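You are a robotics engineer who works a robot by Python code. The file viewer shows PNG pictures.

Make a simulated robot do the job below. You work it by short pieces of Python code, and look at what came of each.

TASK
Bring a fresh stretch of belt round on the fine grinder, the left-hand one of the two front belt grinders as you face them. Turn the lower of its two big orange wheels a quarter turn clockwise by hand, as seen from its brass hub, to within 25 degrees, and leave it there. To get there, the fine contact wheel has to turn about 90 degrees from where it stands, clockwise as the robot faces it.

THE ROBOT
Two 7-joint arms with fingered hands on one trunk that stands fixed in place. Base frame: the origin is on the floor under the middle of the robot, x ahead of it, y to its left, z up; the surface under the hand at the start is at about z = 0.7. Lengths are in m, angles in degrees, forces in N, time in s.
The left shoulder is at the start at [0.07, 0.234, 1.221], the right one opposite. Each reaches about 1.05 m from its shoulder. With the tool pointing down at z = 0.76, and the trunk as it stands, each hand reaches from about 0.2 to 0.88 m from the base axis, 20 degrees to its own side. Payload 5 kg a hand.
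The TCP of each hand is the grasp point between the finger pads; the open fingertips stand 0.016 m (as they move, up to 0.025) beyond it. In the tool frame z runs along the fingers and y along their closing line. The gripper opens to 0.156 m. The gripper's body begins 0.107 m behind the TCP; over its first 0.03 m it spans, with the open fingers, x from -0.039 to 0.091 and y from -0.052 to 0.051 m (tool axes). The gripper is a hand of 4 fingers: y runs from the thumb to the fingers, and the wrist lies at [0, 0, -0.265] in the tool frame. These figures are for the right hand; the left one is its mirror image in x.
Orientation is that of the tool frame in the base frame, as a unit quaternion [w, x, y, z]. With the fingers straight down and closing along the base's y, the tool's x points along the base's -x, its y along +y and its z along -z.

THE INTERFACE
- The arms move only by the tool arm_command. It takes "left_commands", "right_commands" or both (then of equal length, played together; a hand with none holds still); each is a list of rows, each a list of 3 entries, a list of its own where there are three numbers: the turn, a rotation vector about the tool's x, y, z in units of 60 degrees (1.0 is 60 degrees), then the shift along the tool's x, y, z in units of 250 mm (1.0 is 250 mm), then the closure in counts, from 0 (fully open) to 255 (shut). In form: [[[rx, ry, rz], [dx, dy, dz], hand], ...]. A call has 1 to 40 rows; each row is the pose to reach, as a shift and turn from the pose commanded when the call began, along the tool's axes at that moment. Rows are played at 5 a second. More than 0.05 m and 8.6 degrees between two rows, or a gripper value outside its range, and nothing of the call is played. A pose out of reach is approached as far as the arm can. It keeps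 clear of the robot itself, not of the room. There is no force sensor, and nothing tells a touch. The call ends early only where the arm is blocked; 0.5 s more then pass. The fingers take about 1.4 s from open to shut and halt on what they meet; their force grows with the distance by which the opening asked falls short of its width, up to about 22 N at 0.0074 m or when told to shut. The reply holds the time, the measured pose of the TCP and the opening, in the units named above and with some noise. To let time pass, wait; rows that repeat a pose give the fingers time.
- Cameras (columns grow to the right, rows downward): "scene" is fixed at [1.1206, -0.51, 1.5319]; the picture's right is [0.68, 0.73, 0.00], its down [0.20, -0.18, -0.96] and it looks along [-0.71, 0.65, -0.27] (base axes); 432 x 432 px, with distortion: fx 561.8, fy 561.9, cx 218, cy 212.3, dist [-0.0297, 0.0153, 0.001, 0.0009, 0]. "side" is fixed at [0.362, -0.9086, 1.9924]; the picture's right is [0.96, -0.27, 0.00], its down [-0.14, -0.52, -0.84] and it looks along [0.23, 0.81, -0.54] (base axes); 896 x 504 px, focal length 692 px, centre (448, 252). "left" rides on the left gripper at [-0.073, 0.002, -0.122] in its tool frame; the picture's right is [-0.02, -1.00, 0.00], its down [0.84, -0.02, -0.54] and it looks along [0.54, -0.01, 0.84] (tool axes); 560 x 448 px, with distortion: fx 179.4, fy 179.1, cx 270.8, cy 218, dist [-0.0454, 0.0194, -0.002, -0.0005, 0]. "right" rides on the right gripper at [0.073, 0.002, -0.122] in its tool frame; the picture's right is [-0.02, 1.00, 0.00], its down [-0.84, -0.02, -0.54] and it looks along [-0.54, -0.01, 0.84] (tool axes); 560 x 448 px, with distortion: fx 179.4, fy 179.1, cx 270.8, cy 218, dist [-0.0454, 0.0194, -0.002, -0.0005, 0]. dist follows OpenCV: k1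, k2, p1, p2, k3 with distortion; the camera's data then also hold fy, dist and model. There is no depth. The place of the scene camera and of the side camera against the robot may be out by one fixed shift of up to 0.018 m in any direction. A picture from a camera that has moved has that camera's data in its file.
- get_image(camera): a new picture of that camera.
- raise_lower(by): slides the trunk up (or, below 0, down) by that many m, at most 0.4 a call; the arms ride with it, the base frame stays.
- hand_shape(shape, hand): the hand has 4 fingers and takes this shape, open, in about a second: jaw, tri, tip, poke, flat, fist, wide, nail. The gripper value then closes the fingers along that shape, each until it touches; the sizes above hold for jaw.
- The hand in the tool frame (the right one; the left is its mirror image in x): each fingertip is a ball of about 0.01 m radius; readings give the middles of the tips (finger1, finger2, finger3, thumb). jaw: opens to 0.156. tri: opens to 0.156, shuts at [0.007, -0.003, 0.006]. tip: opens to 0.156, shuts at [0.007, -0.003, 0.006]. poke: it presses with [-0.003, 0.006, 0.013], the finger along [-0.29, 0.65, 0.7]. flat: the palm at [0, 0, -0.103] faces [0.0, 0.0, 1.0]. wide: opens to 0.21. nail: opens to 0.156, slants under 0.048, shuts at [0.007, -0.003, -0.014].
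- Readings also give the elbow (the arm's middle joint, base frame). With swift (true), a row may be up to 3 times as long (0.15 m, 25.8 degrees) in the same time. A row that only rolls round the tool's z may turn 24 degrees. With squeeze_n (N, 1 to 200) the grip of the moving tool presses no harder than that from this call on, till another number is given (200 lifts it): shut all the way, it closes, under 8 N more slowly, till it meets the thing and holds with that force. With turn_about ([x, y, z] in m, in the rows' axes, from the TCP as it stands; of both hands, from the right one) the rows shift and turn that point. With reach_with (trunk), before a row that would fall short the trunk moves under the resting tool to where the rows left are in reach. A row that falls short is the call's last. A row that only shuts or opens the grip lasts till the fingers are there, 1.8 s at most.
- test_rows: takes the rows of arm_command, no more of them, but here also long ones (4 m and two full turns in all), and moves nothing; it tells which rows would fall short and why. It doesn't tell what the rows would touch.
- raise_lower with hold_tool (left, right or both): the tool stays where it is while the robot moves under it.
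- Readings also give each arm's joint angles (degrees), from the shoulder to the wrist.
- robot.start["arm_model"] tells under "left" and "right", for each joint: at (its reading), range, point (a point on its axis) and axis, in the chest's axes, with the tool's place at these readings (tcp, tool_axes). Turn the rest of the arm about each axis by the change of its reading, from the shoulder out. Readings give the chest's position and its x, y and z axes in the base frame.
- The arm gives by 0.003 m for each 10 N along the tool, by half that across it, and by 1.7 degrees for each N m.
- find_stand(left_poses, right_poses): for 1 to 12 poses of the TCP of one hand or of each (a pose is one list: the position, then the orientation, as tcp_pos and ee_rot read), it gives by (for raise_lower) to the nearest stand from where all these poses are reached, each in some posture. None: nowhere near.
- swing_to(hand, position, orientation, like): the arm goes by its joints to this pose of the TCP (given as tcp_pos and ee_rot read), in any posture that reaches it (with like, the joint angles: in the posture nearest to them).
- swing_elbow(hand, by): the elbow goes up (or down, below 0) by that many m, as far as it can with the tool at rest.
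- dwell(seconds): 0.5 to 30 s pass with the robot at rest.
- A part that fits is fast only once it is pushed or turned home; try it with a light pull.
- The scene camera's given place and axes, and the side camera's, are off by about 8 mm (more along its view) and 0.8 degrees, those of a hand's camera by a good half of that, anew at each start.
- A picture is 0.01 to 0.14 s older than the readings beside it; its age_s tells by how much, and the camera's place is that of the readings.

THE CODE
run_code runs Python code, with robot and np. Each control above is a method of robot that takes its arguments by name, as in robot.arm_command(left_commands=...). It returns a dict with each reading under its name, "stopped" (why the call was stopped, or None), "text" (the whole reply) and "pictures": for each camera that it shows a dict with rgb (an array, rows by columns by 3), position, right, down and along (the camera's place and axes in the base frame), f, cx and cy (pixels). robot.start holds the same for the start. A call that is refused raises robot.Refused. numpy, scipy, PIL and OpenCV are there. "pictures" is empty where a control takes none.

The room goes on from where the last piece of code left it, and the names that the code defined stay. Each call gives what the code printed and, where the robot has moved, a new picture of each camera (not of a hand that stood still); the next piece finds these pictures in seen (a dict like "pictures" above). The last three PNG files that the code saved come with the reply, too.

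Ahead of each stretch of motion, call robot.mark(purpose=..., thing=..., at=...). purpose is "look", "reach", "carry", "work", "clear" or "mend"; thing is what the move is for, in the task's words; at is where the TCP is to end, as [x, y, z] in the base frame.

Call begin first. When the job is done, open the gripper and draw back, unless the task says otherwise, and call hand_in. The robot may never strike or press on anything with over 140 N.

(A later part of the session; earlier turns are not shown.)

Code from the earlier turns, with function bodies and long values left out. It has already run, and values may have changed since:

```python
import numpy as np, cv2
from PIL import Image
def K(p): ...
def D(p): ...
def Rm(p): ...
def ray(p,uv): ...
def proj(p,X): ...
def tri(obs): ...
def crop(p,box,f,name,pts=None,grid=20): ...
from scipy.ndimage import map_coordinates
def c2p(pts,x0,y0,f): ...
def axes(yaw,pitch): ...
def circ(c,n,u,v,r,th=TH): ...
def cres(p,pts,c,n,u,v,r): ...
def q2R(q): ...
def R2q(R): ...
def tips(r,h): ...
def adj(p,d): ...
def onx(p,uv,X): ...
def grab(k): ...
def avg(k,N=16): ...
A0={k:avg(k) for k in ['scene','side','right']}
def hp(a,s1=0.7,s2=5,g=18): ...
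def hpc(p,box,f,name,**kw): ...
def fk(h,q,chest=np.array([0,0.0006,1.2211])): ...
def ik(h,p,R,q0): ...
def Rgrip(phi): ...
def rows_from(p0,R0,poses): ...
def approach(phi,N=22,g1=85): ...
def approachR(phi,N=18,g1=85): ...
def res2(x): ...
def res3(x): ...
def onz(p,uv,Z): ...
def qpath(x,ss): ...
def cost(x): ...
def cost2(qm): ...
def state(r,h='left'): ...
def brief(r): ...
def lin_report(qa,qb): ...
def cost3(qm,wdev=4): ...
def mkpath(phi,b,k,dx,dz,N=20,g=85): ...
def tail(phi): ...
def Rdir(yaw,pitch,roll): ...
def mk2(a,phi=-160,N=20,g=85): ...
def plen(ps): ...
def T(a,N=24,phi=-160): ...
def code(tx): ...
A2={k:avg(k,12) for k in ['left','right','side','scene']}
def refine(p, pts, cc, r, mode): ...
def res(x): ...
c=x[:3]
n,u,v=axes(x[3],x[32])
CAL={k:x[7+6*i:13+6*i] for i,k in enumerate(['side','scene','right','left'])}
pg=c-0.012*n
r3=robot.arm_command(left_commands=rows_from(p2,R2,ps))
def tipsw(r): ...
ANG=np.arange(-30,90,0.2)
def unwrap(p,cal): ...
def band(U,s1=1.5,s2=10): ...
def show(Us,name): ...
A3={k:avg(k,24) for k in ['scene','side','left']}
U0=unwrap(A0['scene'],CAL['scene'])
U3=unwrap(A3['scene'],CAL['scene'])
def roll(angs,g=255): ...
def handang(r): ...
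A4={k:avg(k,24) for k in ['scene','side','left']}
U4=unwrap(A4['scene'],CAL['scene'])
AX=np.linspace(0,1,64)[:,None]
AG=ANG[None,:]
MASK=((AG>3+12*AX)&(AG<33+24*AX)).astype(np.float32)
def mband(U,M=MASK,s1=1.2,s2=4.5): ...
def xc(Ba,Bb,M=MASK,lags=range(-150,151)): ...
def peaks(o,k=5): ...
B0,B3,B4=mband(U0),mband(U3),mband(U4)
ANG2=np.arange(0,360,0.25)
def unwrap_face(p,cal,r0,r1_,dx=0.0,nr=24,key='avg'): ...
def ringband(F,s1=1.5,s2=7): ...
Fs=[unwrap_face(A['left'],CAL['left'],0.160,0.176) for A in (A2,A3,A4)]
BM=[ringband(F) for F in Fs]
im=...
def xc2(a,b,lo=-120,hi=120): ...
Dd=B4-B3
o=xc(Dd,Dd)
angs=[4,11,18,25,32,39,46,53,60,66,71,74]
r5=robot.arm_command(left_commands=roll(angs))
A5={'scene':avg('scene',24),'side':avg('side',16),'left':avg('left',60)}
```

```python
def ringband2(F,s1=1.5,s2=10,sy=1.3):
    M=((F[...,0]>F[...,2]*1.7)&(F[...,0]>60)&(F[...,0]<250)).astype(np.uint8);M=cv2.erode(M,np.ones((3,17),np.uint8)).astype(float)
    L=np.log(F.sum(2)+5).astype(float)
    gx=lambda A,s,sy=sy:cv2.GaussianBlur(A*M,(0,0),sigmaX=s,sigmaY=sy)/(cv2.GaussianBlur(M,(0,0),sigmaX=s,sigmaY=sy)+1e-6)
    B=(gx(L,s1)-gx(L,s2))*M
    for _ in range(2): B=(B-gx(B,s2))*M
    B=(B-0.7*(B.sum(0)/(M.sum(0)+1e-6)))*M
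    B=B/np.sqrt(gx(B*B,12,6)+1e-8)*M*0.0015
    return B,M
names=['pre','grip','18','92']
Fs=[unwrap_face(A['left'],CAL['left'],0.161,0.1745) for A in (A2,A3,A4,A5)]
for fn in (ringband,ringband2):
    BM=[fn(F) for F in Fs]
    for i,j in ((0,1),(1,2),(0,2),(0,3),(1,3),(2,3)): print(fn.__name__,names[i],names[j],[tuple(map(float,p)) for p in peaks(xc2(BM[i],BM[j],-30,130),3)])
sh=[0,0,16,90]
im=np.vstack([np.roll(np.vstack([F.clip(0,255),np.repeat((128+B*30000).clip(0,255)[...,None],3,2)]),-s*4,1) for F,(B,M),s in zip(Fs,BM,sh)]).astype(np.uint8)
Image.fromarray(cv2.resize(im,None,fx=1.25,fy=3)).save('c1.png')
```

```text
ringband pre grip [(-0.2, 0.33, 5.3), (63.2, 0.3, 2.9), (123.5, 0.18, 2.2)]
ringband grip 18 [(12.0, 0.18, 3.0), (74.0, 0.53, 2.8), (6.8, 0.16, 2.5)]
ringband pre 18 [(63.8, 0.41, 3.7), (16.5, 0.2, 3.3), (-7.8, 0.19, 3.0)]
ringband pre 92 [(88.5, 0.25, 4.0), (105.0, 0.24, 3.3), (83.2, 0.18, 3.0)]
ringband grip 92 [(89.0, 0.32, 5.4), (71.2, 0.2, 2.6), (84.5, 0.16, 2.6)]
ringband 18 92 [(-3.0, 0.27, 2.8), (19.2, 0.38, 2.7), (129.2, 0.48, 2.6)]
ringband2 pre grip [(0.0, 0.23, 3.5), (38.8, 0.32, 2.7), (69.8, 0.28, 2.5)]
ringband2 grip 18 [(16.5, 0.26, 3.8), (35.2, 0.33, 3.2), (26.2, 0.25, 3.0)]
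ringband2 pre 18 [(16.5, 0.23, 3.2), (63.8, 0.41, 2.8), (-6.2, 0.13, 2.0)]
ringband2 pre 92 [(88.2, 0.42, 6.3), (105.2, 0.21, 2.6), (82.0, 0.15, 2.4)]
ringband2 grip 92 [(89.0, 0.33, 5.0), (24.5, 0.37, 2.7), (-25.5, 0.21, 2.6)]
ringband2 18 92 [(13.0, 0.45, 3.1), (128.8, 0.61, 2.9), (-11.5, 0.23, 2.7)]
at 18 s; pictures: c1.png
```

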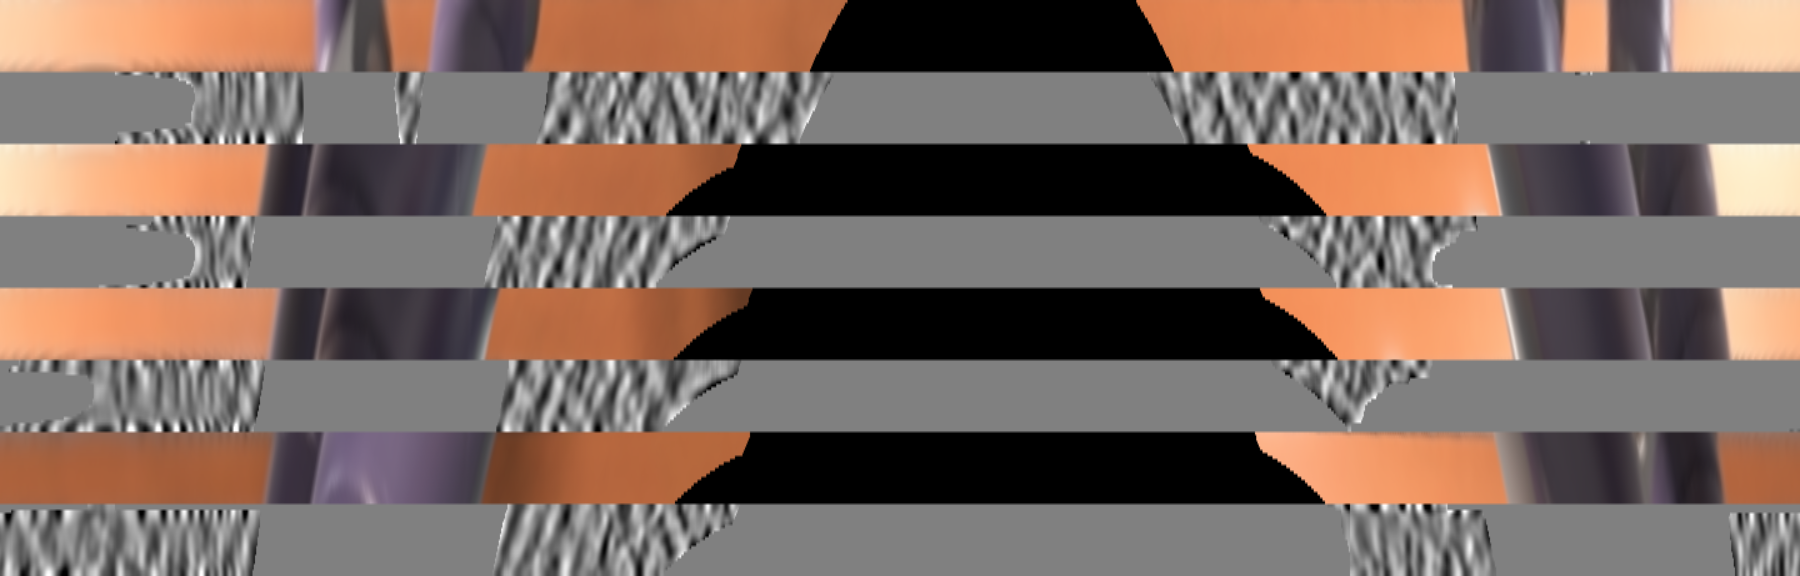

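```python
rows=[[[0,0,0],[0,0,0],135]]+[[[0,0,0],[0,0,-d/0.25],g] for d,g in zip([0.012,0.037,0.07,0.103,0.13,0.147,0.155],[115,92,68,45,22,5,0])]
t=robot.test_rows(left_commands=rows)['text'];print(t)
if 'every row' in t:
    robot.mark(purpose='clear',thing="brass hub of the fine grinder's lower orange wheel",at=[float(x) for x in pg-0.155*n])
    r6=robot.arm_command(left_commands=rows);brief(r6)
    A6={'scene':avg('scene',24),'side':avg('side',8),'left':avg('left',60)}
    U5=unwrap(A5['scene'],CAL['scene']);U6=unwrap(A6['scene'],CAL['scene'])
    B5,B6=mband(U5),mband(U6);St=(B0+B3+2*B4)/4
    print('release: tread shift',np.array(peaks(xc(B5,B6),3)),np.array(peaks(xc(B5-0.7*St,B6-0.7*St),3)))
    F6=unwrap_face(A6['left'],CAL['left'],0.161,0.1745)
    for i in (0,1): print(names[i],[tuple(map(float,p)) for p in peaks(xc2(ringband2(Fs[i]),ringband2(F6),-30,180),3)])
    dd=np.abs(A6['side']['avg']-A0['side']['avg']).mean(2);Image.fromarray((dd*6).clip(0,255).astype(np.uint8)).save('c1.png')
```

```text
every row is in reach
left fingertips at the last pose, as now bent (base frame): [[0.69, -0.056, 1.251], [0.688, -0.097, 1.236], [0.688, -0.119, 1.29], [0.689, -0.077, 1.306]]
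{'stopped': None, 'time_s': 20.9, 'left_tcp_pos': [0.6813, -0.0858, 1.2703], 'left_ee_rot': [0.579, -0.387, 0.592, -0.405], 'left_finger_gap': 0.1551, 'left_joint angles': [80.8, 22.4, -85.0, 115.7, -7.1, -90.9, -116.9], 'left_elbow': [0.403, 0.3374, 1.1715], 'left_fingertips': [[-0.0224, 0.0866, 0.0055], [0.0226, 0.0875, 0.0064], [0.0222, -0.0872, 0.0071], [-0.022, -0.0876, 0.0058]], 'chest position': [0.0001, -0.0002, 1.222]}
release: tread shift [[ 0.    0.92 18.1 ]
 [-7.4   0.27  4.7 ]
 [ 5.    0.22  4.  ]] [[ 0.    0.88 17.3 ]
 [ 5.2   0.39  7.1 ]
 [-5.8   0.39  6.9 ]]
pre [(89.0, 0.33, 7.0), (62.8, 0.15, 3.0), (75.5, 0.14, 3.0)]
grip [(89.0, 0.19, 3.0), (-20.0, 0.15, 2.4), (104.8, 0.14, 2.4)]
at 21 s; pictures: scene, left, side, c1.png
```

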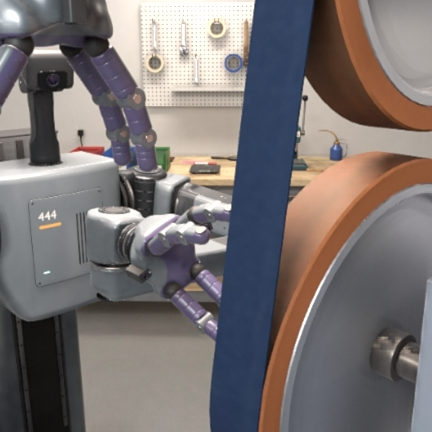

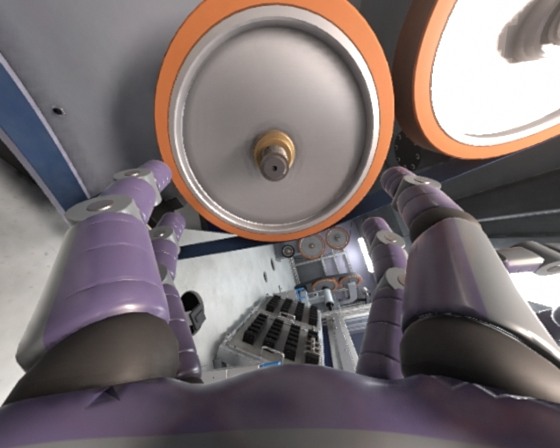

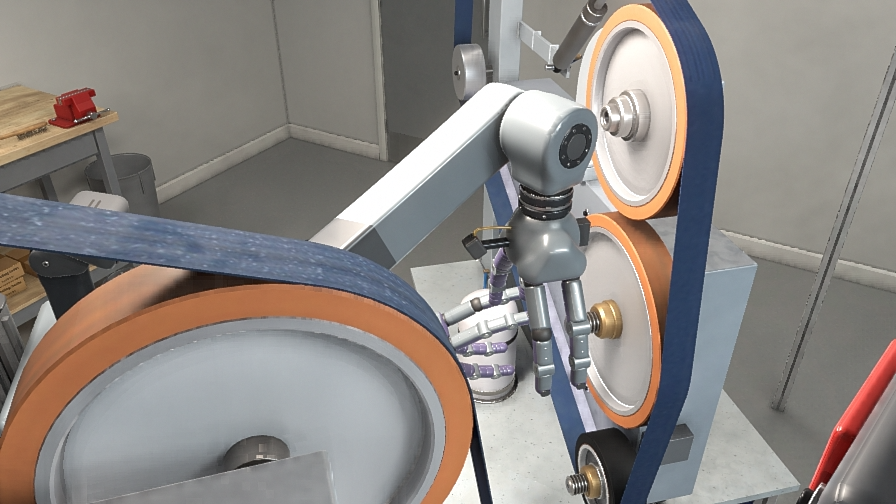

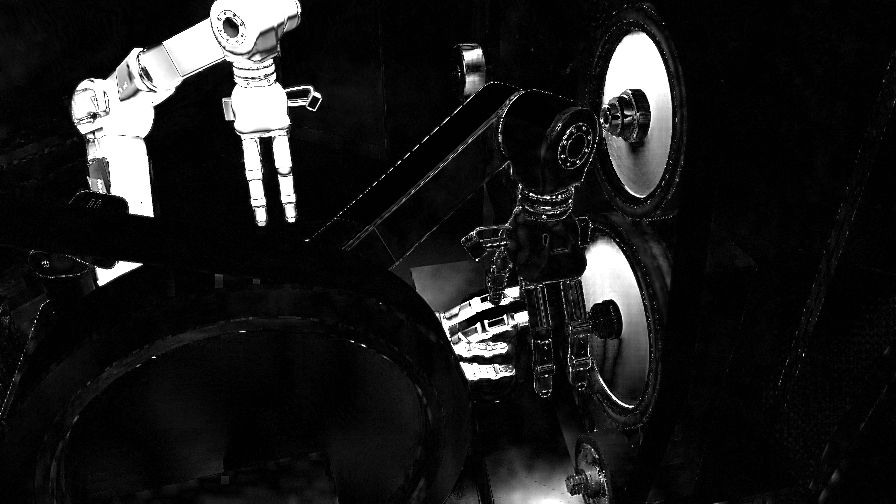

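Request:
hand_in()

```text
Handed in.
```

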